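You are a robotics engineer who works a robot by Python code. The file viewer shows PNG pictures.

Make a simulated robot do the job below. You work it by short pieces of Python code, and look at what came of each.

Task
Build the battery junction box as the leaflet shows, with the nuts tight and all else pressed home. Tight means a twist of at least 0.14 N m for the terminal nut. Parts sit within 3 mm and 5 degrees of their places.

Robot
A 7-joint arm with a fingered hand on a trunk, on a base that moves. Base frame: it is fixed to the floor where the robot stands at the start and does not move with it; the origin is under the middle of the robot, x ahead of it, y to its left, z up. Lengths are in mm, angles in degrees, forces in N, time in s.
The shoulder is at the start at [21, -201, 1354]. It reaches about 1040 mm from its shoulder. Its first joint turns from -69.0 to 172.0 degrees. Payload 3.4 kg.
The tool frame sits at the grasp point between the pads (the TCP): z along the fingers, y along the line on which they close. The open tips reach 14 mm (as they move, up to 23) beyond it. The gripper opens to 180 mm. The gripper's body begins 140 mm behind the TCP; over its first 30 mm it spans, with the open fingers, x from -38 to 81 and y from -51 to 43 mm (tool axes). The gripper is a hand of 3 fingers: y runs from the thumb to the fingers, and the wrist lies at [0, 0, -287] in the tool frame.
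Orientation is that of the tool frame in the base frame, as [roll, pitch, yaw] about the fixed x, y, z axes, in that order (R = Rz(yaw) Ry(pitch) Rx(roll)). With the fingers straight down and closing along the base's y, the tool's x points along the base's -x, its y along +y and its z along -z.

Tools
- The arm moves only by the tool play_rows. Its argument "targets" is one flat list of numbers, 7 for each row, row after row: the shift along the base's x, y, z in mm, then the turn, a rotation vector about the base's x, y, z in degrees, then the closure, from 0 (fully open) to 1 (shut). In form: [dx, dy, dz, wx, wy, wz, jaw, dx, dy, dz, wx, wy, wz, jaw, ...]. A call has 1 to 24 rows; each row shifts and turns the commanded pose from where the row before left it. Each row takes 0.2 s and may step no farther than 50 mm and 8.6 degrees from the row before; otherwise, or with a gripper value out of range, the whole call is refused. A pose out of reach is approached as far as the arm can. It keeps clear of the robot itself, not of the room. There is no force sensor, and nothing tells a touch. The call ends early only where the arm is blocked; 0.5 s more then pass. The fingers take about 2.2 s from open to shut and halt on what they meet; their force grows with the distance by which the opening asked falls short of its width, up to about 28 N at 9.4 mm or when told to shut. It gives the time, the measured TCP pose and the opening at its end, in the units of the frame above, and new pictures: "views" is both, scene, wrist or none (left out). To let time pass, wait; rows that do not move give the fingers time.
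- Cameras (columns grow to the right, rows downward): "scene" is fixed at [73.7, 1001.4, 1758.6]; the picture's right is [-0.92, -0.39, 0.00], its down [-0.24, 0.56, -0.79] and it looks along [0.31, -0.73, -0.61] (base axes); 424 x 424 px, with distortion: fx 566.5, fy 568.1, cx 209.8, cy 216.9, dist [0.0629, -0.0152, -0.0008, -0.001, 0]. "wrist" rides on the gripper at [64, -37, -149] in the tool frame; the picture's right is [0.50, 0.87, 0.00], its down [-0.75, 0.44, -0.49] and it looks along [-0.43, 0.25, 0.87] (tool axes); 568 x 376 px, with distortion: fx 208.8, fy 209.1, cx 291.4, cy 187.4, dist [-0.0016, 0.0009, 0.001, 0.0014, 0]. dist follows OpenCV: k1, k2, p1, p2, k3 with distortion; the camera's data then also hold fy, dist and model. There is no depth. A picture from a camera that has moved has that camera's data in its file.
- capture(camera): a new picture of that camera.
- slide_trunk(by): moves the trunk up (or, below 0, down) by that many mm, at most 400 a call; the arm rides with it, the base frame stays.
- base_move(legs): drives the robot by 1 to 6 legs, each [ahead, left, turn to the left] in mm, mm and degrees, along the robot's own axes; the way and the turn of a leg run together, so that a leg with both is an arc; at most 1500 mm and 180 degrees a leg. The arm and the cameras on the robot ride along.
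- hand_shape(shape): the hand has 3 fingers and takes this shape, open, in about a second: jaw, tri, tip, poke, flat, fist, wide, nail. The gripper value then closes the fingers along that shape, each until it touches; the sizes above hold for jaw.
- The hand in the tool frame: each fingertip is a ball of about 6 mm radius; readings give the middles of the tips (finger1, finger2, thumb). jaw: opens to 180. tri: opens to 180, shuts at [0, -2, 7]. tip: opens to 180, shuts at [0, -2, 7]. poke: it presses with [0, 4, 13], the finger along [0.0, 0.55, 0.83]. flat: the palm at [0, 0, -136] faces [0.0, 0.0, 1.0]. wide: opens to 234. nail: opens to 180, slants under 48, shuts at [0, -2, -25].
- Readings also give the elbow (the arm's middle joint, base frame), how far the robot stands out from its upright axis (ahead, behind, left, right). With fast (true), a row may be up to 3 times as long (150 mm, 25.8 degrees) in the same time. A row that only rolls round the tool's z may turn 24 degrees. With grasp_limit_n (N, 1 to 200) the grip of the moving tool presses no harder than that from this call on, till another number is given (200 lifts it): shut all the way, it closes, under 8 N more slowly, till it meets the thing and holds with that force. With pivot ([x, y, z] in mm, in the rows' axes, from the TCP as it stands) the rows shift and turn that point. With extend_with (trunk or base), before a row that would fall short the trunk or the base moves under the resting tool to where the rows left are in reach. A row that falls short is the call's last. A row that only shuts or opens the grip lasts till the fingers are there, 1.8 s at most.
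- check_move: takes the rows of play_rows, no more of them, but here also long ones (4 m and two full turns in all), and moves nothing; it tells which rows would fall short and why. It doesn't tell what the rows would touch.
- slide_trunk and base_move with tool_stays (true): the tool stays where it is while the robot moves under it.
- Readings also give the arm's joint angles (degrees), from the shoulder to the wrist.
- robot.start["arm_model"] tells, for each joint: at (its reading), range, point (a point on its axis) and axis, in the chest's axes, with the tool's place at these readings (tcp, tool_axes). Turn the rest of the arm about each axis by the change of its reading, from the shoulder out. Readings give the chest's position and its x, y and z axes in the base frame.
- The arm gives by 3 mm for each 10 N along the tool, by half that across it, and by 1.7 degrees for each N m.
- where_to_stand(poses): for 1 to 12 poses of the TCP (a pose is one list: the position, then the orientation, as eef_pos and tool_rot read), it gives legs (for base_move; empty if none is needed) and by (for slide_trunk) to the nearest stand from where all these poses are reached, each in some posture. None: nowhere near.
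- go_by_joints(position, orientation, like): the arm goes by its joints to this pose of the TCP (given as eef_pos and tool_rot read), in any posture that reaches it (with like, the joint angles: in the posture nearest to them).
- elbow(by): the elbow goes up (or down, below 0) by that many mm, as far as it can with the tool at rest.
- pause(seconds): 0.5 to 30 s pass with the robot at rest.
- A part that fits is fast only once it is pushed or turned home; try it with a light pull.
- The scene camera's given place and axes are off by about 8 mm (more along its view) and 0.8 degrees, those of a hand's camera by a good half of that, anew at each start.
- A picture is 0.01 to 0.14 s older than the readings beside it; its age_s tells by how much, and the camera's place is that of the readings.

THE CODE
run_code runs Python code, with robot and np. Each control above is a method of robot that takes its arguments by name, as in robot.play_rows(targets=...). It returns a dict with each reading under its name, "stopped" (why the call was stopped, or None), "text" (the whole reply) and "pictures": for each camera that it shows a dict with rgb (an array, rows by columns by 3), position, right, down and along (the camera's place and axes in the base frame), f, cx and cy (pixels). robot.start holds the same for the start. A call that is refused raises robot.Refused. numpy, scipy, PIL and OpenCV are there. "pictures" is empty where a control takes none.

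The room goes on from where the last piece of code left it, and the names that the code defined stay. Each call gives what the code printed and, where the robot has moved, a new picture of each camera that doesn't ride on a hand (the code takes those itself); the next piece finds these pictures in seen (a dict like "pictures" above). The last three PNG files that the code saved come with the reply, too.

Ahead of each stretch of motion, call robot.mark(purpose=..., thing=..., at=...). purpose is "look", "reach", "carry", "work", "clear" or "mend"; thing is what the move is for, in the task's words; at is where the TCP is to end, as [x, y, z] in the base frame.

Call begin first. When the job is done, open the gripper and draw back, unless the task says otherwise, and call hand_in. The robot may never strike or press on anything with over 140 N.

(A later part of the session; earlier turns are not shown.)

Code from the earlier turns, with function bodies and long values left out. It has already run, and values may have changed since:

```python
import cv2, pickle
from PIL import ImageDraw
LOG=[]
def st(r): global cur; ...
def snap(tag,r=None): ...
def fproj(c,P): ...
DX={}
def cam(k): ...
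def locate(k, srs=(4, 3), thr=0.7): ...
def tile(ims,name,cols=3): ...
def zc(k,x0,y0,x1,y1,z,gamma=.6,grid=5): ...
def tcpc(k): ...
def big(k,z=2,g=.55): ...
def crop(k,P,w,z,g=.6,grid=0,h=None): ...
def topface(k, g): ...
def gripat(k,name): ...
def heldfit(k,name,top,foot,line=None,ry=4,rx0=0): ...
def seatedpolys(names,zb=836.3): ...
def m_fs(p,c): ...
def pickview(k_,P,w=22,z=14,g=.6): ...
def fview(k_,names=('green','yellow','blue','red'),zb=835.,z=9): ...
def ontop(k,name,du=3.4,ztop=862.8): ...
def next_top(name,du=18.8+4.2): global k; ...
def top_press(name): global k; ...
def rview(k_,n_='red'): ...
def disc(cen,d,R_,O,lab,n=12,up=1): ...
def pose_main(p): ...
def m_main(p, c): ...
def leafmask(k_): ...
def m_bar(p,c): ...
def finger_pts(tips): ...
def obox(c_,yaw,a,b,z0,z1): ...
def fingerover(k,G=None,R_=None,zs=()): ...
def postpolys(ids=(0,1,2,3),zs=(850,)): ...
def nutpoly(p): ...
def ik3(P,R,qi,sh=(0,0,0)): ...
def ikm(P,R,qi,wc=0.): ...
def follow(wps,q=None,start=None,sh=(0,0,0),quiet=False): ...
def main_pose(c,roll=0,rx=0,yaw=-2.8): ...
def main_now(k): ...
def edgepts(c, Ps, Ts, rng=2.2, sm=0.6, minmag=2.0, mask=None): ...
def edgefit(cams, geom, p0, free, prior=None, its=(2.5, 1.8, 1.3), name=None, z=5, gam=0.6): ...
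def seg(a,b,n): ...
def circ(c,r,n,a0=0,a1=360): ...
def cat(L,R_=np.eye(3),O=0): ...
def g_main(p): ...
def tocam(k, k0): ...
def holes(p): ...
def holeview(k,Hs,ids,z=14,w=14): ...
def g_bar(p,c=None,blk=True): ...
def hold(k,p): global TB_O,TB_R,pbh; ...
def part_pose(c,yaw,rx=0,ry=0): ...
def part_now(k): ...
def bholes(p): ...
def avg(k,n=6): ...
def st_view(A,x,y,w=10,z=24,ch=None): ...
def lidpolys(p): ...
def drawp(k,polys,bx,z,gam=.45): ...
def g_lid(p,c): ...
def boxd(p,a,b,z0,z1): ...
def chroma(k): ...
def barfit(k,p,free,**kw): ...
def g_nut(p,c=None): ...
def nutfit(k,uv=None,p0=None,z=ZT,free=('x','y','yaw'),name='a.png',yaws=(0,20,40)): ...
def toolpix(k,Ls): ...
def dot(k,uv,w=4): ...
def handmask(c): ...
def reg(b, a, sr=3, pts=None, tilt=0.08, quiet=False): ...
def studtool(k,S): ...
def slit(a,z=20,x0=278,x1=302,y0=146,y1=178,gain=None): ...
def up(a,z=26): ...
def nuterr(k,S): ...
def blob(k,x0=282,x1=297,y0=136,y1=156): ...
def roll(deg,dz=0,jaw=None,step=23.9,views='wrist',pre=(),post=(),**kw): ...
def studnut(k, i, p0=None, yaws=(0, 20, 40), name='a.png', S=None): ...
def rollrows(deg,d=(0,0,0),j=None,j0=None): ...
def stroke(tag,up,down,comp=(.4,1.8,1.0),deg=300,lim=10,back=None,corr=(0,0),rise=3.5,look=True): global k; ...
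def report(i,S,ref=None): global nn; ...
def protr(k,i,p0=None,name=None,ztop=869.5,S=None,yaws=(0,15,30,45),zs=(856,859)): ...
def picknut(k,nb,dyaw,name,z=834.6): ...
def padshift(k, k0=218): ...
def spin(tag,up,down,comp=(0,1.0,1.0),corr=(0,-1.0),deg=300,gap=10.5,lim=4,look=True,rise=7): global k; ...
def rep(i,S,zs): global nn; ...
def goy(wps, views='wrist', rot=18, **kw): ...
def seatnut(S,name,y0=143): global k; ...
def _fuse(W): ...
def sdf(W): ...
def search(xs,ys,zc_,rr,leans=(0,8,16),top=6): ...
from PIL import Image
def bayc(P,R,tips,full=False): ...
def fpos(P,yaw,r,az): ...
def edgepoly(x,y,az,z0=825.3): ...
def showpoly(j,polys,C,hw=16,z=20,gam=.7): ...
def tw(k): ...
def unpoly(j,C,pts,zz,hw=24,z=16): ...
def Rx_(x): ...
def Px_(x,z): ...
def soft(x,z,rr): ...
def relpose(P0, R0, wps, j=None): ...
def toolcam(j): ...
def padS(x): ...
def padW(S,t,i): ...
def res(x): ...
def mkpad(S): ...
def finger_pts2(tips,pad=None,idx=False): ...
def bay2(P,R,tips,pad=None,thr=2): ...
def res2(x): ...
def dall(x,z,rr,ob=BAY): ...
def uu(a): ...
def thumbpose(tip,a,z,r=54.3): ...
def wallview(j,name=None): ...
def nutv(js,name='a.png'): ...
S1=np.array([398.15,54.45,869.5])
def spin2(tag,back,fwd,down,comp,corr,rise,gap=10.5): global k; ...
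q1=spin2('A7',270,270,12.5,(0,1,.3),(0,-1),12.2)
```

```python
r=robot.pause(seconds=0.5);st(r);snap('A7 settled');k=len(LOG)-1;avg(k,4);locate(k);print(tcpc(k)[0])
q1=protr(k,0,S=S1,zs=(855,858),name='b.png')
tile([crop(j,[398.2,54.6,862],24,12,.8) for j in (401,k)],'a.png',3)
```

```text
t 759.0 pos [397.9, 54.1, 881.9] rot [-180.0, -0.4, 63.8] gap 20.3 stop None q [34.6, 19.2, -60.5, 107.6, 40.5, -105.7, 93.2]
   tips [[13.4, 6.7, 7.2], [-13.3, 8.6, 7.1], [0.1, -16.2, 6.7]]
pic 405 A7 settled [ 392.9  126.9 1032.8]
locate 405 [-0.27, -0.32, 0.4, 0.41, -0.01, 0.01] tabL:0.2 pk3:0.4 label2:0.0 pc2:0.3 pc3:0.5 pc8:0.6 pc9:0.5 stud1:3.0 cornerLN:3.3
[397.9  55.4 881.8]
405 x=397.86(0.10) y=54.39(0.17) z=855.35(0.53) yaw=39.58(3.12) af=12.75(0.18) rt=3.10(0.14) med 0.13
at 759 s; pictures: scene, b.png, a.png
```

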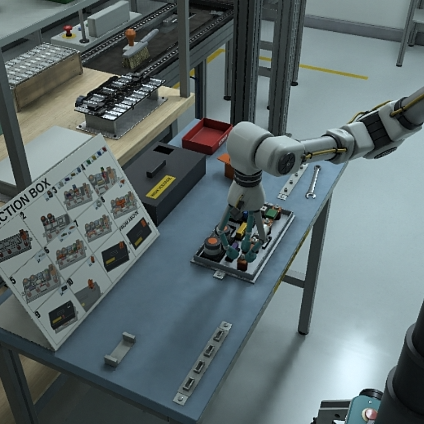

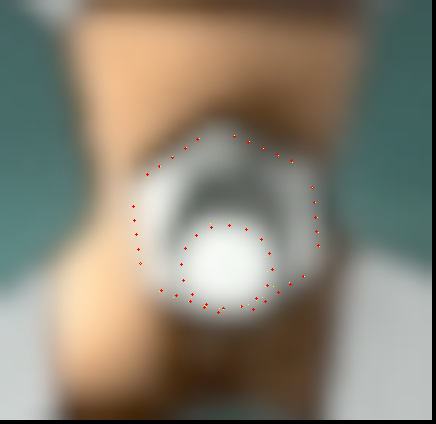

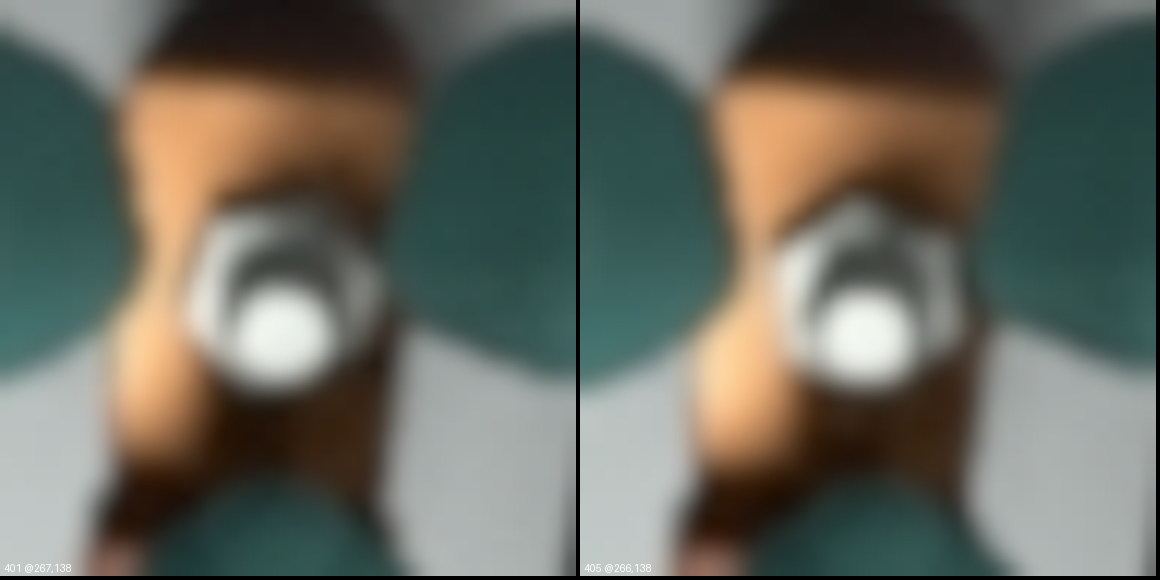

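```python
print([(i,LOG[i]['tag']) for i in range(0,len(LOG))])
```

```text
, (23, 'yel in'), (24, 'yel in2'), (25, 'yel level'), (26, 'yel in3'), (27, 'yel press'), (28, 'yel press2'), (29, 'yel pull'), (30, 'over blue'), (31, 'grip blue'), (32, 'lost'), (33, 'lost2'), (34, 'search1'), (35, 'search2'), (36, 'pass plate'), (37, 'right side'), (38, 'low1'), (39, 'low2'), (40, 'pass cube'), (41, 'over pur'), (42, 'grip pur'), (43, 'pur over pocket'), (44, 'pur in'), (45, 'purple part pressed'), (46, 'purple part pull'), (47, 'over cube'), (48, 'at cube'), (49, 'grip cube'), (50, 'cube lifted'), (51, 'cube over pocket'), (52, 'cube at rim'), (53, 'cube leaned'), (54, 'cube foot in'), (55, 'cube deeper'), (56, 'cube unloaded'), (57, 'cube leaned more'), (58, 'cube sunk'), (59, 'cube sunk 2'), (60, 'cube sunk 3'), (61, 'cube released'), (62, 'cube regripped'), (63, 'cube over pocket 2'), (64, 'cube foot in 2'), (65, 'cube foot in 3'), (66, 'cube foot in 4'), (67, 'cube to wall'), (68, 'cube righted'), (69, 'cube above rim'), (70, 'cube on rim'), (71, 'cube on rim 2'), (72, 'cube over pocket 3'), (73, 'cube foot in 5'), (74, 'cube foot in 6'), (75, 'cube foot in 7'), (76, 'cube ready'), (77, 'cube ready 2'), (78, 'cube released 2'), (79, 'cube regripped 2'), (80, 'over the fallen cube'), (81, 'before cube pick'), (82, 'at leaning cube'), (83, 'leaning cube gripped'), (84, 'leaning cube lifted'), (85, 'cube on table'), (86, 'over lying cube'), (87, 'tips on cube'), (88, 'cube slid 1'), (89, 'cube slid 2'), (90, 'poke shape'), (91, 'poke above cube'), (92, 'poke on cube'), (93, 'poke drag 1'), (94, 'poke at corner'), (95, 'poke drag 2'), (96, 'poke push 1'), (97, 'finger over foot'), (98, 'finger near foot'), (99, 'foot pressed 1'), (100, 'foot pressed 2'), (101, 'foot pressed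 3'), (102, 'foot pressed 4'), (103, 'cube upright?'), (104, 'cube rocked'), (105, 'cube rocked 2'), (106, 'cube pressed'), (107, 'cube tug'), (108, 'cube pressed 2'), (109, 'over green fuse'), (110, 'above green'), (111, 'green gripped'), (112, 'green over slot'), (113, 'green in'), (114, 'green pressed'), (115, 'green pressed 2'), (116, 'green pull'), (117, 'above yellow'), (118, 'yellow gripped'), (119, 'yellow over slot'), (120, 'yellow in'), (121, 'yellow pressed'), (122, 'yellow pressed 2'), (123, 'yellow pull'), (124, 'left yellow'), (125, 'above blue'), (126, 'blue gripped'), (127, 'blue over slot'), (128, 'blue in'), (129, 'blue in 2'), (130, 'blue unloaded'), (131, 'blue shifted'), (132, 'blue in 3'), (133, 'blue in 4'), (134, 'blue drawn'), (135, 'blue leaned'), (136, 'blue swung'), (137, 'blue pressed'), (138, 'blue pressed 2'), (139, 'blue pull'), (140, 'left blue'), (141, 'above red'), (142, 'red gripped'), (143, 'red over slot'), (144, 'red in'), (145, 'red in 2'), (146, 'red press 0'), (147, 'red press 1'), (148, 'red press 2'), (149, 'red press 3'), (150, 'red unloaded'), (151, 'red pull'), (152, 'red pull 2'), (153, 'left red'), (154, 'on blue'), (155, 'blue righted'), (156, 'on blue 2'), (157, 'blue righted 2'), (158, 'blue top press'), (159, 'blue top press 2'), (160, 'on yellow'), (161, 'yellow righted'), (162, 'yellow top press'), (163, 'on green'), (164, 'green righted'), (165, 'green top press'), (166, 'over red'), (167, 'red top press'), (168, 'beside red'), (169, 'red nudge'), (170, 'red nudge 2'), (171, 'red nudge 3'), (172, 'red after nudge'), (173, 'on red'), (174, 'red righted'), (175, 'red top press 2'), (176, 'fuses done'), (177, 'over inner nut'), (178, 'near inner nut'), (179, 'inner nut gripped'), (180, 'above inner nut'), (181, 'nut over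 table'), (182, 'nut on table'), (183, 'nut set down'), (184, 'main hover'), (185, 'main down'), (186, 'main grip'), (187, 'main lift'), (188, 'main high'), (189, 'main over studs'), (190, 'main low'), (191, 'main enter'), (192, 'main seated'), (193, 'main released'), (194, 'bus hover'), (195, 'bus down'), (196, 'bus grip'), (197, 'bus lift'), (198, 'bus over'), (199, 'bus low'), (200, 'bus enter'), (201, 'bus seated'), (202, 'bus released'), (203, 'shunt hover'), (204, 'shunt down'), (205, 'shunt grip'), (206, 'shunt lift'), (207, 'shunt over'), (208, 'shunt low'), (209, 'shunt low2'), (210, 'shunt enter'), (211, 'shunt seated'), (212, 'shunt released'), (213, 'after base'), (214, 'near nut B'), (215, 'at nut B'), (216, 'nut B touch'), (217, 'nut B lifted'), (218, 'over stud4'), (219, 'nut B low'), (220, 'nut B on stud'), (221, 'nut B deeper'), (222, 'nut B deeper2'), (223, 'nut B turned'), (224, 'nut B let go'), (225, 'wound back'), (226, 'nut B grip2'), (227, 'nut B turned2'), (228, 'nut B let go2'), (229, 'B3 grip'), (230, 'B3 turned'), (231, 'B3 open'), (232, 'B4 grip'), (233, 'B4 turned'), (234, 'B4 open'), (235, 'B5 grip'), (236, 'B5 turned'), (237, 'B5 open'), (238, 'B6 down'), (239, 'B6 grip'), (240, 'B6 turn'), (241, 'B6 turn'), (242, 'B6 open'), (243, 'B7 grip'), (244, 'B7 turn'), (245, 'B7 turn'), (246, 'B7 open'), (247, 'near nut C'), (248, 'at nut C'), (249, 'nut C closed'), (250, 'nut C lifted'), (251, 'over fallen nut'), (252, 'nut tipped'), (253, 'at nut C'), (254, 'nut C closed'), (255, 'nut C lifted'), (256, 'over stud3'), (257, 'nut C low'), (258, 'nut C on stud'), (259, 'nut C deeper'), (260, 'C1 turned'), (261, 'C1 open'), (262, 'C2 on'), (263, 'C2 turned'), (264, 'C2 open'), (265, 'C3 on'), (266, 'C3 turned'), (267, 'C3 open'), (268, 'C4 on'), (269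, 'C4 turned'), (270, 'C4 open'), (271, 'C5 on'), (272, 'C5 turned'), (273, 'C5 open'), (274, 'C6 on'), (275, 'C6 turned'), (276, 'C6 open'), (277, 'near nut D'), (278, 'at nut D'), (279, 'nut D closed'), (280, 'nut D lifted'), (281, 'over stud2'), (282, 'nut D low'), (283, 'nut D on stud'), (284, 'nut D deeper'), (285, 'D1 turned'), (286, 'D1 open'), (287, 'D2 on'), (288, 'D2 turned'), (289, 'D2 open'), (290, 'D3 on'), (291, 'D3 turned'), (292, 'D3 open'), (293, 'D4 on'), (294, 'D4 turned'), (295, 'D4 open'), (296, 'D5 on'), (297, 'D5 turned'), (298, 'D5 open'), (299, 'D6 on'), (300, 'D6 turned'), (301, 'D6 open'), (302, 'near nut A'), (303, 'at nut A'), (304, 'nut A closed'), (305, 'nut A lifted'), (306, 'over stud1'), (307, 'nutA look'), (308, 'over channel'), (309, 'in channel'), (310, 'pushed'), (311, 'on nut top'), (312, 'dragged'), (313, 'on nut top 2'), (314, 'dragged 2'), (315, 'thumb over nut'), (316, 'thumb on nut'), (317, 'pull half'), (318, 'pull rest'), (319, 'thumb in bore'), (320, 'drawn'), (321, 'lifted'), (322, 'over bay'), (323, 'in bay'), (324, 'eased'), (325, 'down again'), (326, 'thumb over nut'), (327, 'hooked'), (328, 'drawn to wall'), (329, 'behind nut'), (330, 'behind nut low'), (331, 'push 1'), (332, 'push 2'), (333, 'pivot 1'), (334, 'pivot 2'), (335, 'pivot 3'), (336, 'on face'), (337, 'climb 1'), (338, 'off top'), (339, 'on face'), (340, 'climb 1'), (341, 'set down'), (342, 'slanted'), (343, 'behind nut'), (344, 'pivoted'), (345, 'slanted'), (346, 'low'), (347, 'nested'), (348, 'pressing'), (349, 'climb'), (350, 'climb 2'), (351, 'over edge'), (352, 'on wall'), (353, 'on wall 2'), (354, 'above wall'), (355, 'over nut A'), (356, 'at nut A'), (357, 'nut A closed'), (358, 'nut A lifted'), (359, 'nail over nut'), (360, 'nail over nut 2'), (361,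 'nail low'), (362, 'nail lower'), (363, 'nail lower 2'), (364, 'nail on table'), (365, 'nail closed'), (366, 'nail lifted'), (367, 'nail over stud'), (368, 'over tab'), (369, 'hook on tab'), (370, 'drawn off'), (371, 'tipped'), (372, 'drawn out'), (373, 'nail low'), (374, 'nail on table'), (375, 'nail closed'), (376, 'nail up'), (377, 'carry low'), (378, 'carry up'), (379, 'over stud 1'), (380, 'on stud 1'), (381, 'thread start'), (382, 'released'), (383, 'A1 above'), (384, 'A1 on'), (385, 'A1 turned'), (386, 'A1 open'), (387, 'A2 on'), (388, 'A2 turned'), (389, 'A2 open'), (390, 'A3 on'), (391, 'A3 turned'), (392, 'A3 open'), (393, 'A4 on'), (394, 'A4 turned'), (395, 'A4 open'), (396, 'A5 on'), (397, 'A5 turned'), (398, 'A5 open'), (399, 'A6 on'), (400, 'A6 turned'), (401, 'A6 open'), (402, 'A7 on'), (403, 'A7 turned'), (404, 'A7 open'), (405, 'A7 settled')]
at 759 s; pictures: none, as the robot has not moved
```

```python
print([(i,LOG[i]['tag']) for i in range(0,23)])
ims=[big(i,1,.6) for i in range(0,9)]
tile(ims,'a.png',3)
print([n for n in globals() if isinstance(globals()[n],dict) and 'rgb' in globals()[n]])
import os; print(sorted(os.listdir('.'))[:100])
```

```text
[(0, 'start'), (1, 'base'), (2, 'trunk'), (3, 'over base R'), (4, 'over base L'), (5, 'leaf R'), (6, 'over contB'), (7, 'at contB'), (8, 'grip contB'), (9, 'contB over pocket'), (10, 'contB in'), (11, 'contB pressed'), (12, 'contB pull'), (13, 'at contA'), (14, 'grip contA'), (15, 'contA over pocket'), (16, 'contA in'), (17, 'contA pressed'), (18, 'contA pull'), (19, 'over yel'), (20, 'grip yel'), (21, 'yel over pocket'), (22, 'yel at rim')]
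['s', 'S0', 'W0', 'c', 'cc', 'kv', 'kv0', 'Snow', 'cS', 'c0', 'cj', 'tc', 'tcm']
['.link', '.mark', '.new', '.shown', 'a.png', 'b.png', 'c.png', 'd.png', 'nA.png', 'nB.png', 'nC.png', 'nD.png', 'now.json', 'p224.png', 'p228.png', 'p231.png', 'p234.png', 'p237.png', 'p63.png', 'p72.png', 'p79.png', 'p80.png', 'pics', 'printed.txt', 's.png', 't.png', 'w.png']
at 759 s; pictures: a.png
```

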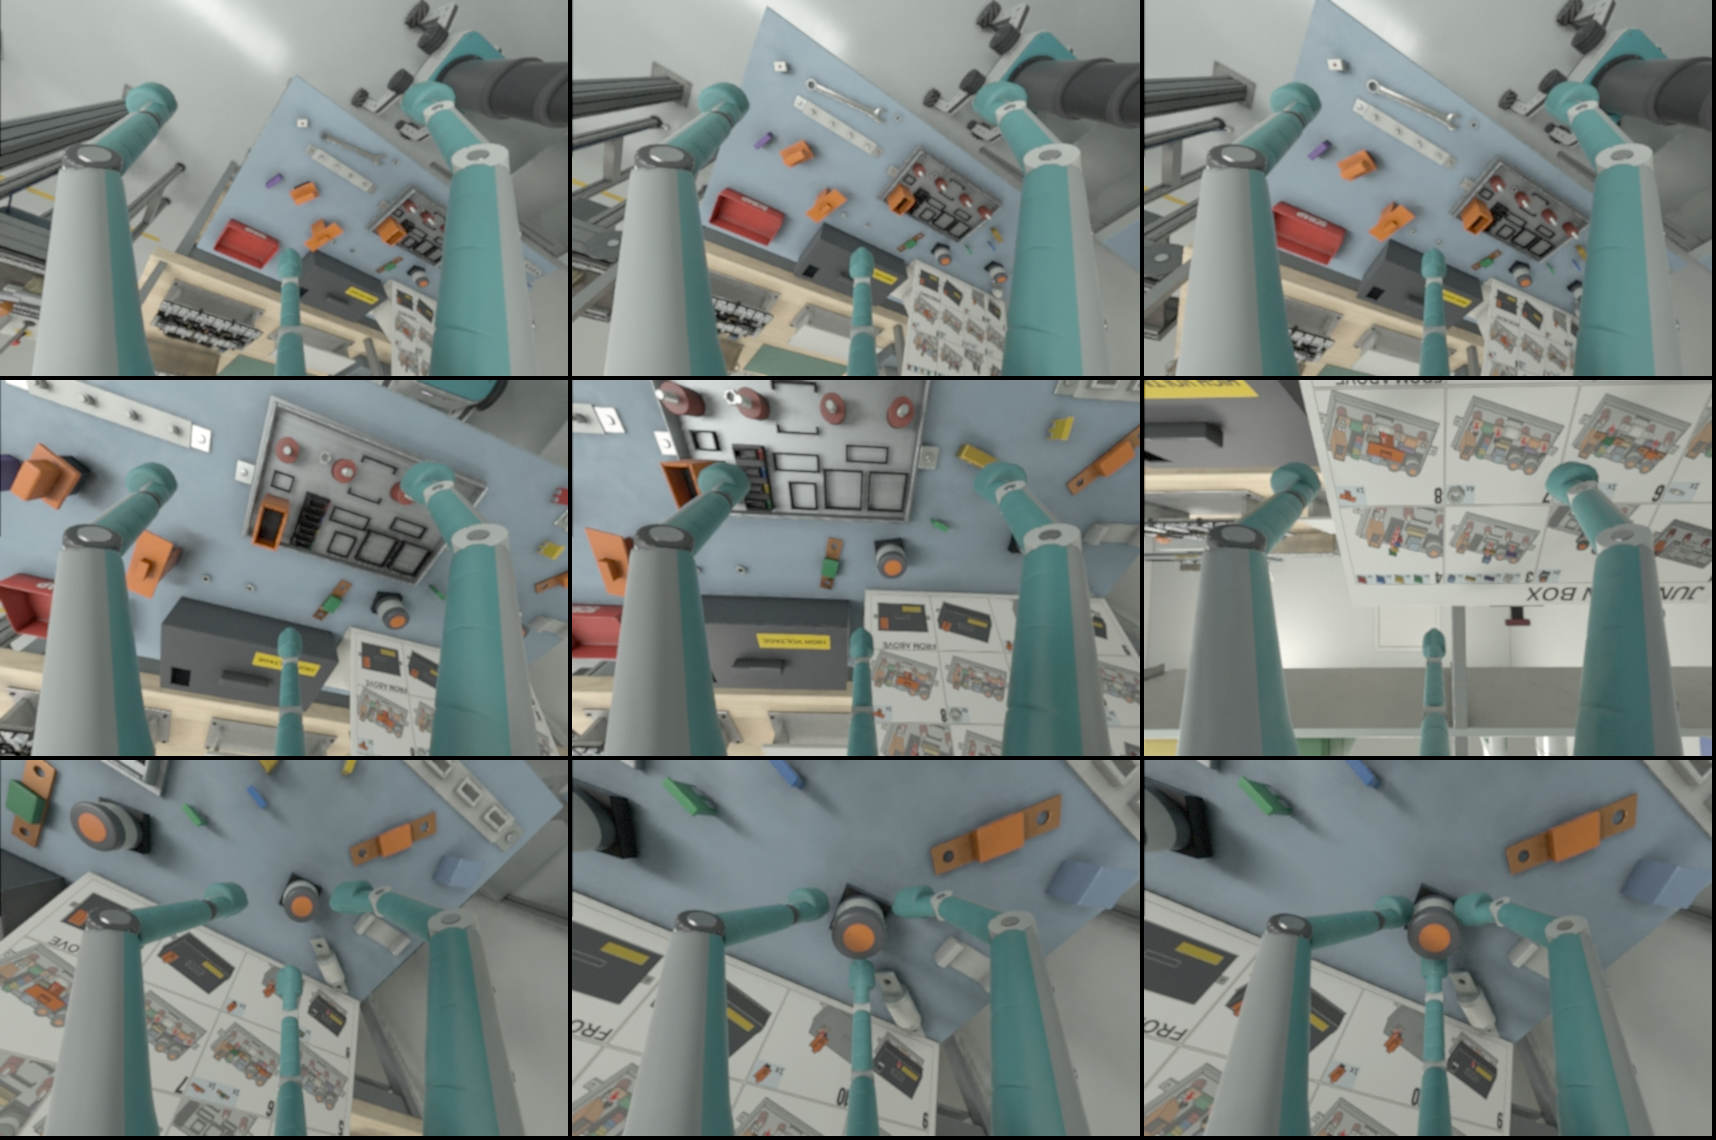

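```python
W0c=np.array([333,-375,822.])
L=[]
for j in range(len(LOG)):
    try:
        c=cam(j)
    except Exception as e: continue
    P=np.array([[325,-300,822.],[341,-456,822.]]);d=(P-c['position'])
    if (d@np.array(c['along'])).min()<20: continue
    u=fproj(c,P)
    ins=((u[:,0]>5)&(u[:,0]<563)&(u[:,1]>5)&(u[:,1]<371))
    if ins.any(): L.append((round(np.linalg.norm(d[0])),round(np.linalg.norm(d[1])),j,LOG[j]['tag'],ins.tolist()))
L.sort();print(L[:25]);L.sort(key=lambda t:t[1]);print(L[:15])
```

```text
[(163, 194, 215, 'at nut B', [True, False]), (166, 197, 216, 'nut B touch', [True, False]), (170, 291, 85, 'cube on table', [True, True]), (176, 207, 214, 'near nut B', [True, False]), (188, 288, 102, 'foot pressed 4', [True, False]), (189, 288, 101, 'foot pressed 3', [True, False]), (192, 293, 99, 'foot pressed 1', [True, False]), (195, 295, 98, 'finger near foot', [True, False]), (200, 295, 108, 'cube pressed 2', [True, False]), (200, 296, 97, 'finger over foot', [True, False]), (201, 295, 107, 'cube tug', [True, False]), (202, 295, 106, 'cube pressed', [True, False]), (203, 297, 105, 'cube rocked 2', [True, False]), (205, 298, 104, 'cube rocked', [True, False]), (207, 239, 217, 'nut B lifted', [True, False]), (208, 303, 103, 'cube upright?', [True, False]), (214, 320, 83, 'leaning cube gripped', [True, False]), (217, 323, 82, 'at leaning cube', [True, False]), (224, 164, 48, 'at cube', [False, True]), (224, 164, 49, 'grip cube', [False, True]), (224, 328, 84, 'leaning cube lifted', [True, False]), (225, 333, 95, 'poke drag 2', [True, False]), (229, 331, 81, 'before cube pick', [True, False]), (231, 335, 178, 'near inner nut', [True, False]), (232, 259, 213, 'after base', [True, False])]
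[(224, 164, 48, 'at cube', [False, True]), (224, 164, 49, 'grip cube', [False, True]), (163, 194, 215, 'at nut B', [True, False]), (245, 195, 47, 'over cube', [False, True]), (166, 197, 216, 'nut B touch', [True, False]), (246, 205, 50, 'cube lifted', [False, True]), (176, 207, 214, 'near nut B', [True, False]), (207, 239, 217, 'nut B lifted', [True, False]), (232, 259, 213, 'after base', [True, False]), (333, 259, 40, 'pass cube', [True, True]), (188, 288, 102, 'foot pressed 4', [True, False]), (189, 288, 101, 'foot pressed 3', [True, False]), (170, 291, 85, 'cube on table', [True, True]), (192, 293, 99, 'foot pressed 1', [True, False]), (195, 295, 98, 'finger near foot', [True, False])]
at 759 s; pictures: none, as the robot has not moved
```

```python
tile([big(j,1,.7) for j in (215,214,213,85,47,40,48,217,2)],'a.png',3)
tile([crop(j,[325,-305,822],40,6,.9) for j in (215,214,85,217,213,102)],'b.png',3)
```

```text
at 759 s; pictures: a.png, b.png
```

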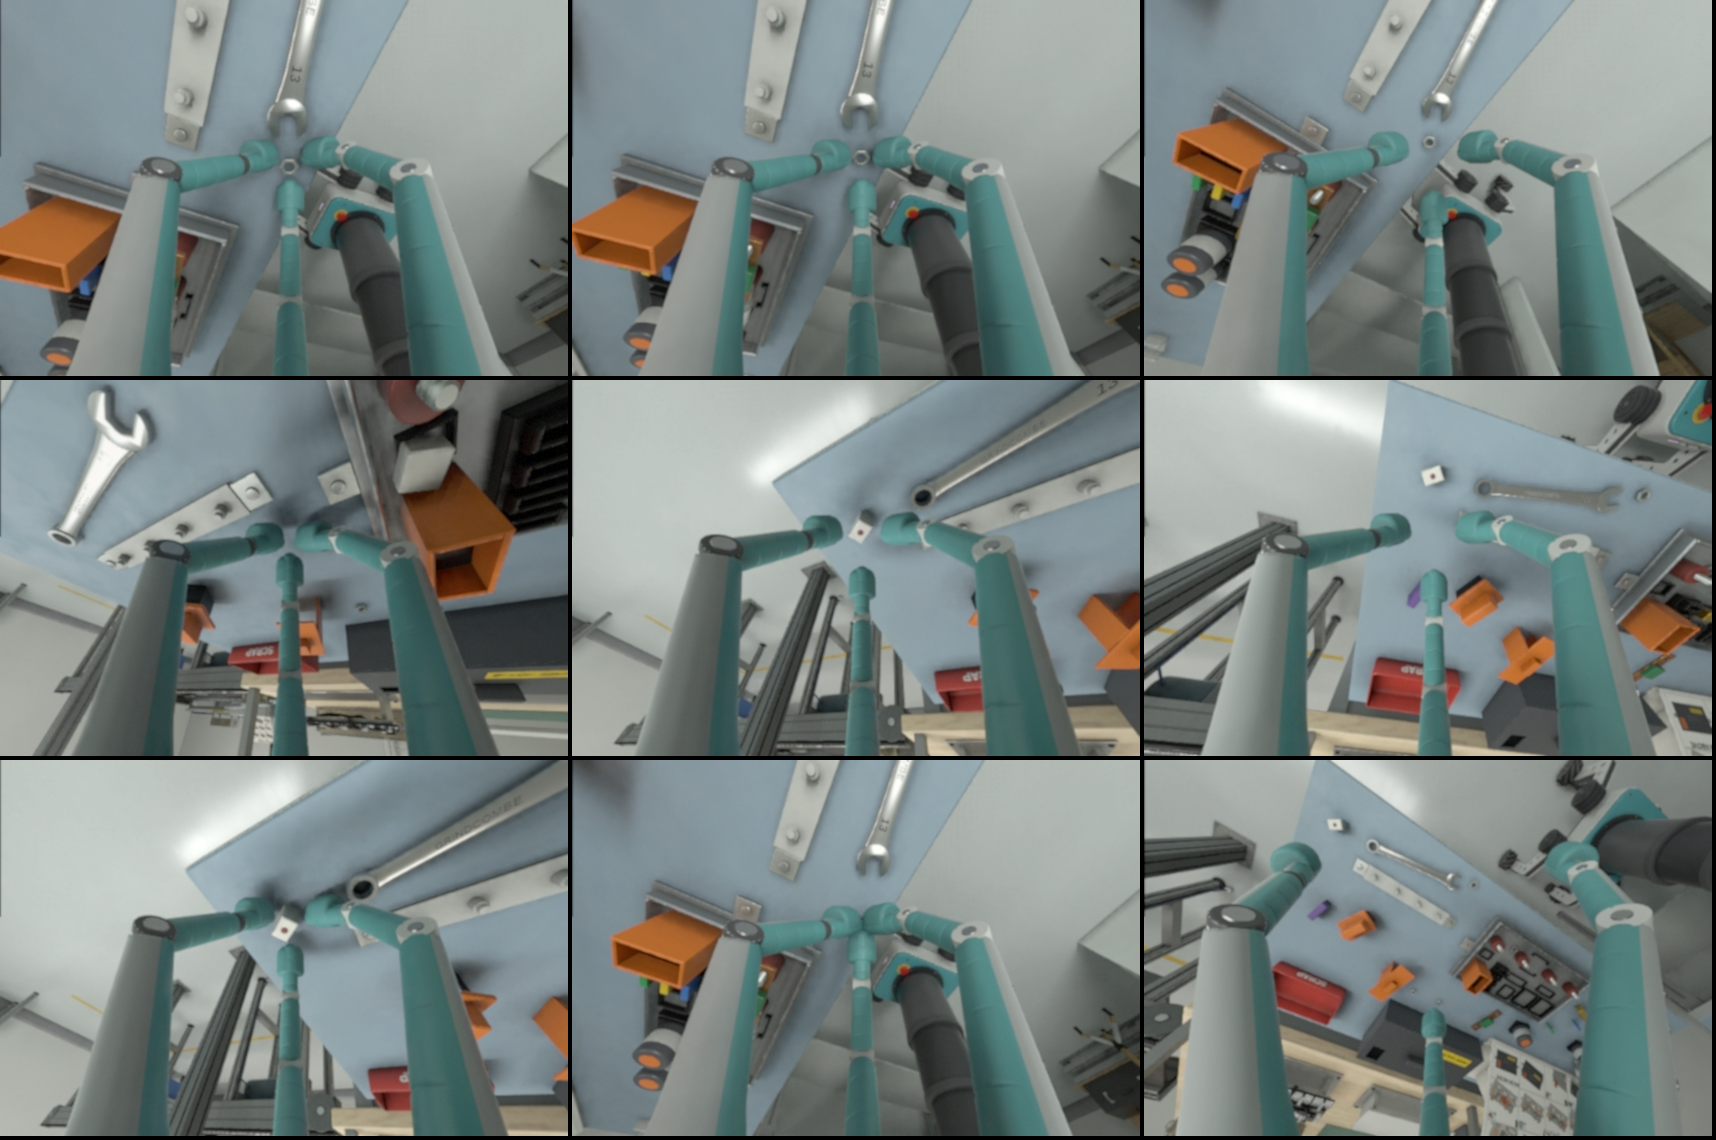

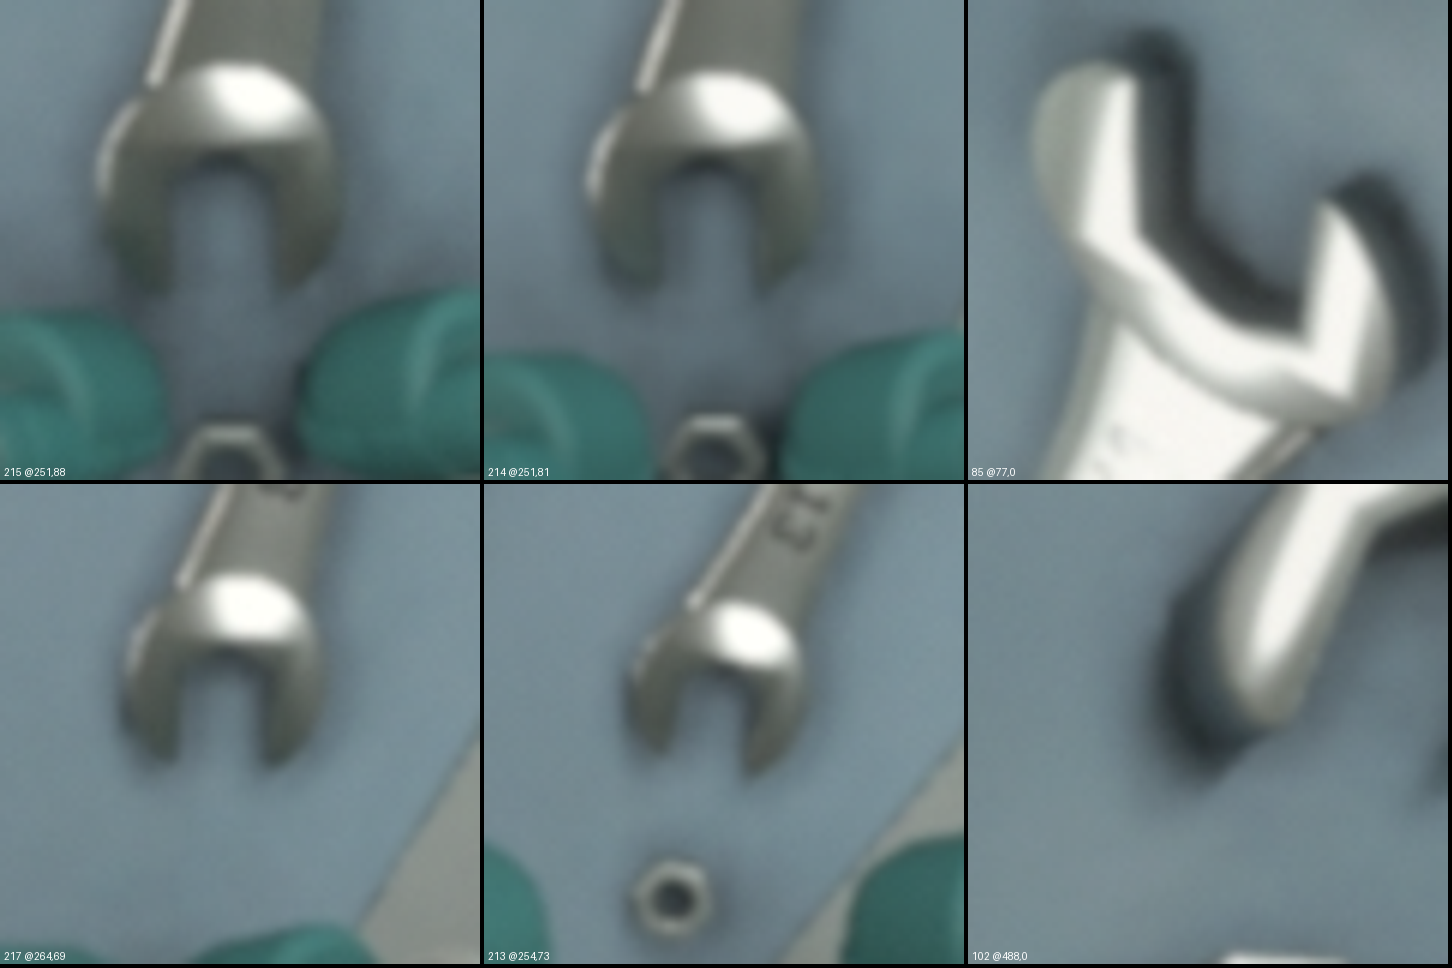

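```python
import linecache
keys=list(linecache.cache.keys());print(len(keys),keys[:3],keys[-5:])
def findsrc(s_):
    out=[]
    for kk in list(linecache.cache.keys()):
        v=linecache.cache[kk]
        if len(v)>=3:
            t=''.join(v[2])
            if s_ in t and 'findsrc' not in t: out.append((kk,t))
    return out
for s_ in ("B6 grip","B7 grip","'C6'","'D6'"):
    for kk,t in findsrc(s_): print('-----',kk);print(t[:1800])
for j in range(235,247): print(j,LOG[j]['tag'],LOG[j]['eef'],LOG[j]['rot'],LOG[j]['tips'].tolist())
```

```text
486 ['code0', 'code1', 'code2'] ['code476', 'code477', 'code478', 'code479', 'code480']
----- code341
r=play([[-1.0,-1.5,-.5,0,0,0,jg(17)],[0,0,0,0,0,0,jg(4)]],'wrist',grasp_limit_n=15);snap('B6 grip',r);avg(len(LOG)-1,1)
for i in range(2):
    r=play([[0,0,0,0,0,-10,jg(4)]]*2,'wrist');snap('B6 turn',r);k=len(LOG)-1;avg(k,1)
tile([zc(j,260,135,320,195,8,.55,0) for j in range(k-2,k+1)],'b.png',3)
----- code343
r=play([[.6,0,-2.5,0,0,0,jg(17)],[0,0,-2.5,0,0,0,jg(17)],[0,0,0,0,0,0,jg(6)]],'wrist',grasp_limit_n=10);snap('B7 grip',r);avg(len(LOG)-1,1);reg(-1,242)
for i in range(2):
    r=play([[0,0,0,0,0,-9,jg(6)]]*2,'wrist');snap('B7 turn',r);k=len(LOG)-1;avg(k,1)
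tile([zc(j,260,135,320,195,8,.55,0) for j in range(k-2,k+1)],'b.png',3)
----- code359
spin('C5',0,11.0,rise=10,corr=(-.6,-1.6));rep(2,S3,(855,857))
spin('C6',0,12.0,rise=11);rep(2,S3,(855,857))
tile([zc(j,250,125,330,205,6,.55,0) for j in range(k-5,k+1)],'b.png',3)
tile([zc(j,276,150,302,176,14,.9,0) for j in (261,264,267,270,k-3,k,224,228,231,234,237)],'c.png',6)
----- code368
spin('D5',0,14.3,corr=(.7,1.0),comp=(-.2,-1.0,.7),rise=13);rep(1,S2,(856,858))
spin('D6',0,15.0,corr=(.2,1.0),comp=(-.2,-1.0,.7),rise=14);rep(1,S2,(855,857))
tile([zc(j,250,125,330,205,6,.55,0) for j in range(k-5,k+1)],'b.png',3)
tile([zc(j,276,146,302,176,12,.9,0) for j in (k-9,k-6,k-3,k,276,237)],'a.png',6)
235 B5 grip [ 386.1 -170.   870.2] [179.8   0.  -52.1] [[11.4, 5.3, 7.2], [-9.1, 5.0, 6.5], [0.5, -9.3, 5.6]]
236 B5 turned [ 388.  -169.2  874.5] [-179.9    0.1    7.9] [[7.9, 2.5, 5.0], [-6.1, 7.7, 6.8], [-0.3, -5.6, 4.2]]
237 B5 open [ 387.2 -171.7  874.9] [-180.     0.4    7.6] [[16.8, 10.3, 7.3], [-16.3, 9.7, 6.8], [0.1, -15.9, 5.9]]
238 B6 down [ 388.7 -167.9  870.8] [179.8   0.1  76.1] [[11.4, 7.9, 7.8], [-12.9, 7.5, 7.6], [0.0, -14.8, 7.0]]
239 B6 grip [ 388.2 -168.9  872.6] [179.8   0.2  76.2] [[6.2, 3.9, 5.2], [-6.3, 3.2, 6.2], [-0.3, -7.3, 5.1]]
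240 B6 turn [ 386.4 -170.2  872.4] [179.9  -0.2  56.1] [[8.2, 2.8, 4.9], [-5.6, 4.1, 5.9], [-0.3, -7.3, 5.1]]
241 B6 turn [ 387.5 -170.   874.3] [-179.9    0.    36.3] [[7.8, 0.8, 5.3], [-3.3, 5.5, 4.7], [-0.3, -6.0, 3.2]]
242 B6 open [ 386.2 -170.4  872.3] [-179.7    0.1   76. ] [[13.4, 7.9, 6.4], [-15.1, 9.5, 7.0], [0.3, -17.4, 8.2]]
243 B7 grip [ 387.  -168.3  870.4] [-180.     0.2   75.9] [[8.0, 4.0, 4.8], [-8.3, 6.1, 5.0], [0.3, -12.2, 6.7]]
244 B7 turn [ 387.1 -170.   871.3] [180.    0.   58.3] [[9.9, 4.0, 6.6], [-6.9, 6.8, 4.8], [0.5, -12.6, 7.1]]
245 B7 turn [ 383.8 -171.1  869. ] [179.9   0.3  40.9] [[11.0, 8.1, 6.4], [-5.6, -4.1, 3.4], [0.5, -12.6, 7.1]]
246 B7 open [ 387.4 -169.9  880.7] [179.9   0.4  48. ] [[15.7, 7.7, 7.3], [-13.9, 8.3, 6.6], [-0.4, -17.0, 7.7]]
at 759 s; pictures: none, as the robot has not moved
```

```python
for j in list(range(359,367))+list(range(373,384)): print(j,LOG[j]['tag'],LOG[j]['eef'],LOG[j]['rot'],LOG[j]['tips'].tolist())
tile([big(j,1,.7) for j in (359,364,374,375,376,379)],'a.png',3)
tile([zc(j,230,70,350,190,4,.7,0) for j in (373,374,375,376,377,379)],'b.png',3)
for s_ in ("'nail low'","'nail closed'","'nail up'"):
    for kk,t in findsrc(s_)[-1:]: print('-----',kk);print(t[:1800])
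```

```text
359 nail over nut [406.2 199.3 861. ] [-179.9   -0.1  -47. ] [[38.8, 22.7, 7.9], [-41.7, 23.6, 7.8], [-0.3, -43.0, 5.3]]
360 nail over nut 2 [405.9 198.9 861. ] [180.   -0.1 -47. ] [[13.2, 8.4, -26.9], [-14.8, 8.5, -26.9], [0.6, -15.2, -27.2]]
361 nail low [404.8 198.1 816. ] [ 179.9    0.  -116.8] [[15.2, 8.9, -23.6], [-15.9, 9.4, -23.6], [0.5, -18.2, -26.2]]
362 nail lower [404.7 197.7 806.8] [ 179.8   -0.1 -118.3] [[15.2, 8.9, -23.6], [-15.9, 9.4, -23.6], [0.5, -18.2, -26.2]]
363 nail lower 2 [405.  197.3 803.5] [ 179.8   -0.1 -118.5] [[15.2, 8.9, -23.6], [-15.9, 9.4, -23.6], [0.5, -18.2, -26.2]]
364 nail on table [406.3 197.6 802.6] [ 179.9    0.1 -118.6] [[14.9, 9.0, -25.1], [-15.6, 8.7, -25.4], [0.1, -16.1, -24.8]]
365 nail closed [406.4 197.7 802.7] [ 179.9    0.1 -118.6] [[10.1, 5.8, -24.0], [-11.1, 6.2, -24.4], [-0.1, -11.0, -24.4]]
366 nail lifted [404.3 196.6 847.3] [ 179.8    0.  -118.6] [[9.1, 5.3, -25.0], [-9.5, 4.2, -25.0], [-0.3, -11.4, -26.6]]
373 nail low [438.2 145.2 813.1] [-180.    -0.3 -119.3] [[16.1, 9.1, -24.9], [-16.2, 8.4, -24.8], [0.4, -17.7, -24.9]]
374 nail on table [438.4 147.  802.2] [-179.9   -0.3 -117.3] [[16.1, 9.1, -24.9], [-16.2, 8.4, -24.8], [0.4, -17.7, -24.9]]
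375 nail closed [438.9 148.6 801.5] [-179.9   -0.3 -117.3] [[9.8, 5.7, -24.6], [-10.2, 6.4, -25.4], [0.2, -11.0, -25.8]]
376 nail up [438.4 145.  810.2] [-179.9   -0.2 -117.3] [[9.8, 5.7, -24.6], [-10.2, 6.4, -25.4], [0.2, -10.8, -25.3]]
377 carry low [399.7 143.2 810.1] [-179.9   -0.2 -117.2] [[9.8, 5.7, -24.6], [-10.2, 6.4, -25.4], [0.2, -10.8, -25.3]]
378 carry up [397.  103.7 859.1] [ 179.8    0.1 -119.9] [[9.8, 5.7, -24.6], [-10.2, 6.4, -25.4], [0.2, -10.8, -25.3]]
379 over stud 1 [399.3  53.3 856.8] [ 179.9    0.  -120. ] [[9.8, 5.7, -24.6], [-10.2, 6.4, -25.4], [0.2, -10.8, -25.3]]
380 on stud 1 [398.7  53.2 849.8] [ 179.9   -0.1 -120. ] [[9.8, 5.7, -24.6], [-10.2, 6.4, -25.4], [0.2, -10.8, -25.3]]
381 thread start [399.6  52.6 846. ] [ 179.9   -0.1 -120. ] [[9.8, 5.7, -24.6], [-10.2, 6.4, -25.4], [0.2, -10.8, -25.3]]
382 released [397.1  53.3 843.9] [ 179.9   -0.1 -120. ] [[15.8, 8.6, -23.7], [-15.7, 8.5, -23.6], [-0.7, -18.2, -25.2]]
383 A1 above [398.9  53.8 884.6] [-179.8    0.2  -44.3] [[14.1, 8.2, 6.5], [-14.3, 8.4, 7.9], [-0.5, -16.7, 7.0]]
----- code457
nA=nutfit(k,p0=dict(nA,x=438.5,y=148),yaws=(0,10,50))
robot.mark(purpose='reach',thing='terminal nut',at=[438.5,147,803])
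N=np.array([nA['x'],nA['y']-1.0]);yw=240+((nA['yaw']+30)%60-30);print(yw)
r=go([(np.r_[N,866],Dn(yw),jg(23),9),(np.r_[N,850],None,None,5),(np.r_[N,815],None,None,9)],'wrist',grasp_limit_n=15);snap('nail low',r);k=len(LOG)-1;avg(k,3);locate(k)
nb=nutfit(k,p0=nA,yaws=(nA['yaw'],));print(intool(k,nb),tcpc(k)[0])

----- code458
r=rel((0,0,-9,2,None,1),(0,0,-4.2,0,None,2));snap('nail on table',r);k=len(LOG)-1;print(tcpc(k)[0])
r=rel((0,0,0,0,1.0,1),grasp_limit_n=2.5);snap('nail closed',r);k=len(LOG)-1;avg(k,3)
robot.mark(purpose='carry',thing='terminal nut',at=[398,54.5,846])
r=rel((0,0,4,0,None,1),(0,0,6,0,None,1));snap('nail up',r);k=len(LOG)-1;avg(k,3);print(tcpc(k)[0])
----- code458
r=rel((0,0,-9,2,None,1),(0,0,-4.2,0,None,2));snap('nail on table',r);k=len(LOG)-1;print(tcpc(k)[0])
r=rel((0,0,0,0,1.0,1),grasp_limit_n=2.5);snap('nail closed',r);k=len(LOG)-1;avg(k,3)
robot.mark(purpose='carry',thing='terminal nut',at=[398,54.5,846])
r=rel((0,0,4,0,None,1),(0,0,6,0,None,1));snap('nail up',r);k=len(LOG)-1;avg(k,3);print(tcpc(k)[0])
at 759 s; pictures: a.png, b.png
```

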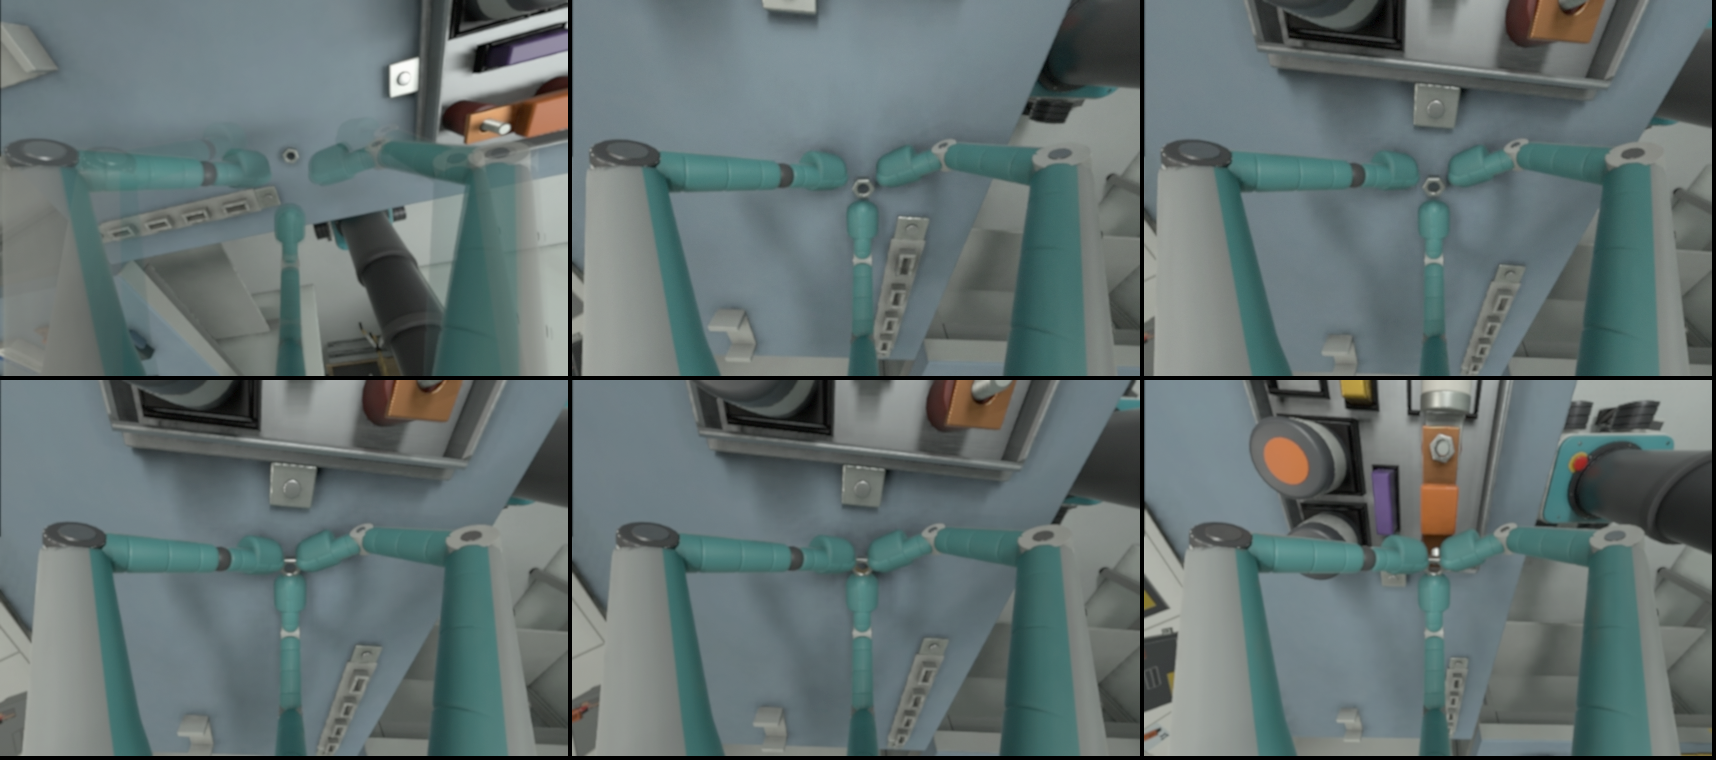

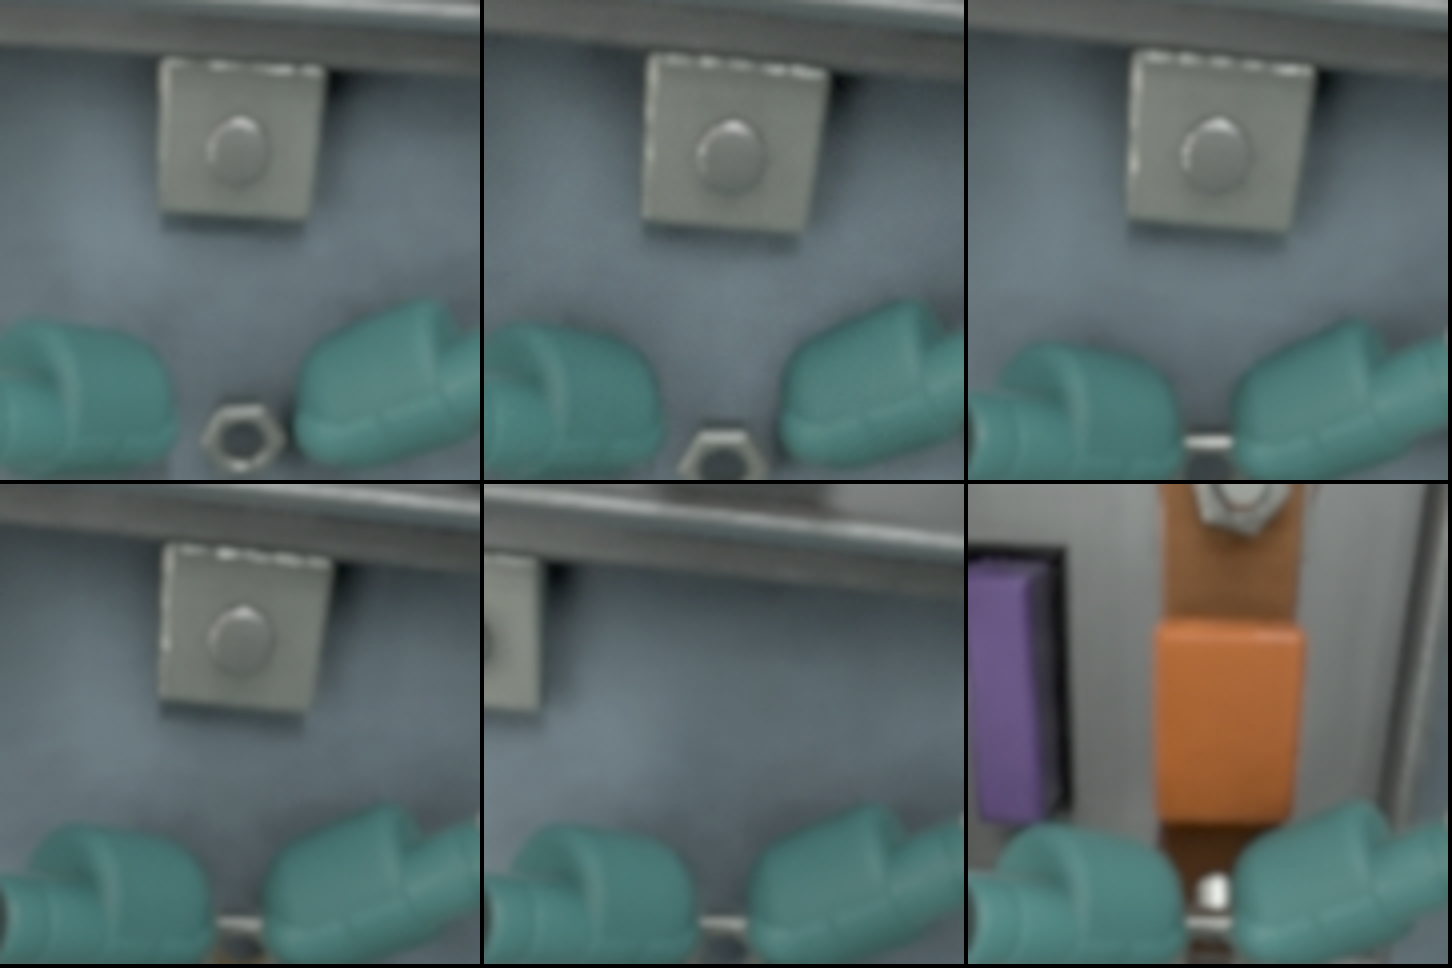

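```python
def ortho(j,C,hx,hy,z,zz,yaw=0,g=.8,grid=5):
    # top view at height zz: right = azimuth yaw, up = yaw+90
    c=cam(j) if not isinstance(j,dict) else j
    a,b=np.meshgrid((np.arange(int(2*hx*z))+.5)/z-hx,hy-(np.arange(int(2*hy*z))+.5)/z);ca,sa=np.cos(np.radians(yaw)),np.sin(np.radians(yaw))
    P=np.c_[C[0]+a.ravel()*ca-b.ravel()*sa,C[1]+a.ravel()*sa+b.ravel()*ca,np.full(a.size,zz)];uv=fproj(c,P).astype('f4').reshape(*a.shape,2)
    im=cv2.remap(np.ascontiguousarray(c['rgb']).astype('f4'),uv[...,0],uv[...,1],cv2.INTER_CUBIC);I=Image.fromarray((255*(np.clip(im,0,255)/255.)**g).astype('u1'));d=ImageDraw.Draw(I)
    if grid:
        for x in range(-int(hx)//grid*grid+grid,int(hx),grid):
            if x%(2*grid)==0: d.text(((x+hx)*z-6,0),str(x),fill=(255,255,0))
            for y in range(-int(hy)//grid*grid+grid,int(hy),grid): d.rectangle([(x+hx)*z-1,(hy-y)*z-1,(x+hx)*z,(hy-y)*z],fill=(255,0,0))
        for y in range(-int(hy)//grid*grid+grid,int(hy),grid):
            if y%(2*grid)==0: d.text((0,(hy-y)*z-5),str(y),fill=(255,255,0))
    if not isinstance(j,dict): d.text((4,I.height-14),str(j),fill=(255,255,255))
    return I
tile([ortho(j,(327,-306),22,22,11,825.5) for j in (215,214,85,217,213,40)],'a.png',3)
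tile([ortho(j,(333,-378),100,25,7,824,yaw=96) for j in (215,47,48,40,85)],'b.png',1)
for j in (215,214,85,217,213,40,47,48): print(j,cam(j)['position'].round(1),j in DX)
```

```text
215 [ 339.5 -341.5  978.7] False
214 [ 338.5 -339.4  993.2] False
85 [ 348.7 -196.9  955.2] True
217 [ 350.9 -330.  1025.2] False
213 [ 353.5 -332.8 1050. ] True
40 [ 322.3 -520.5 1071.7] False
47 [ 273.4 -454.9 1004.7] False
48 [ 275.6 -458.3  972.3] False
at 759 s; pictures: a.png, b.png
```

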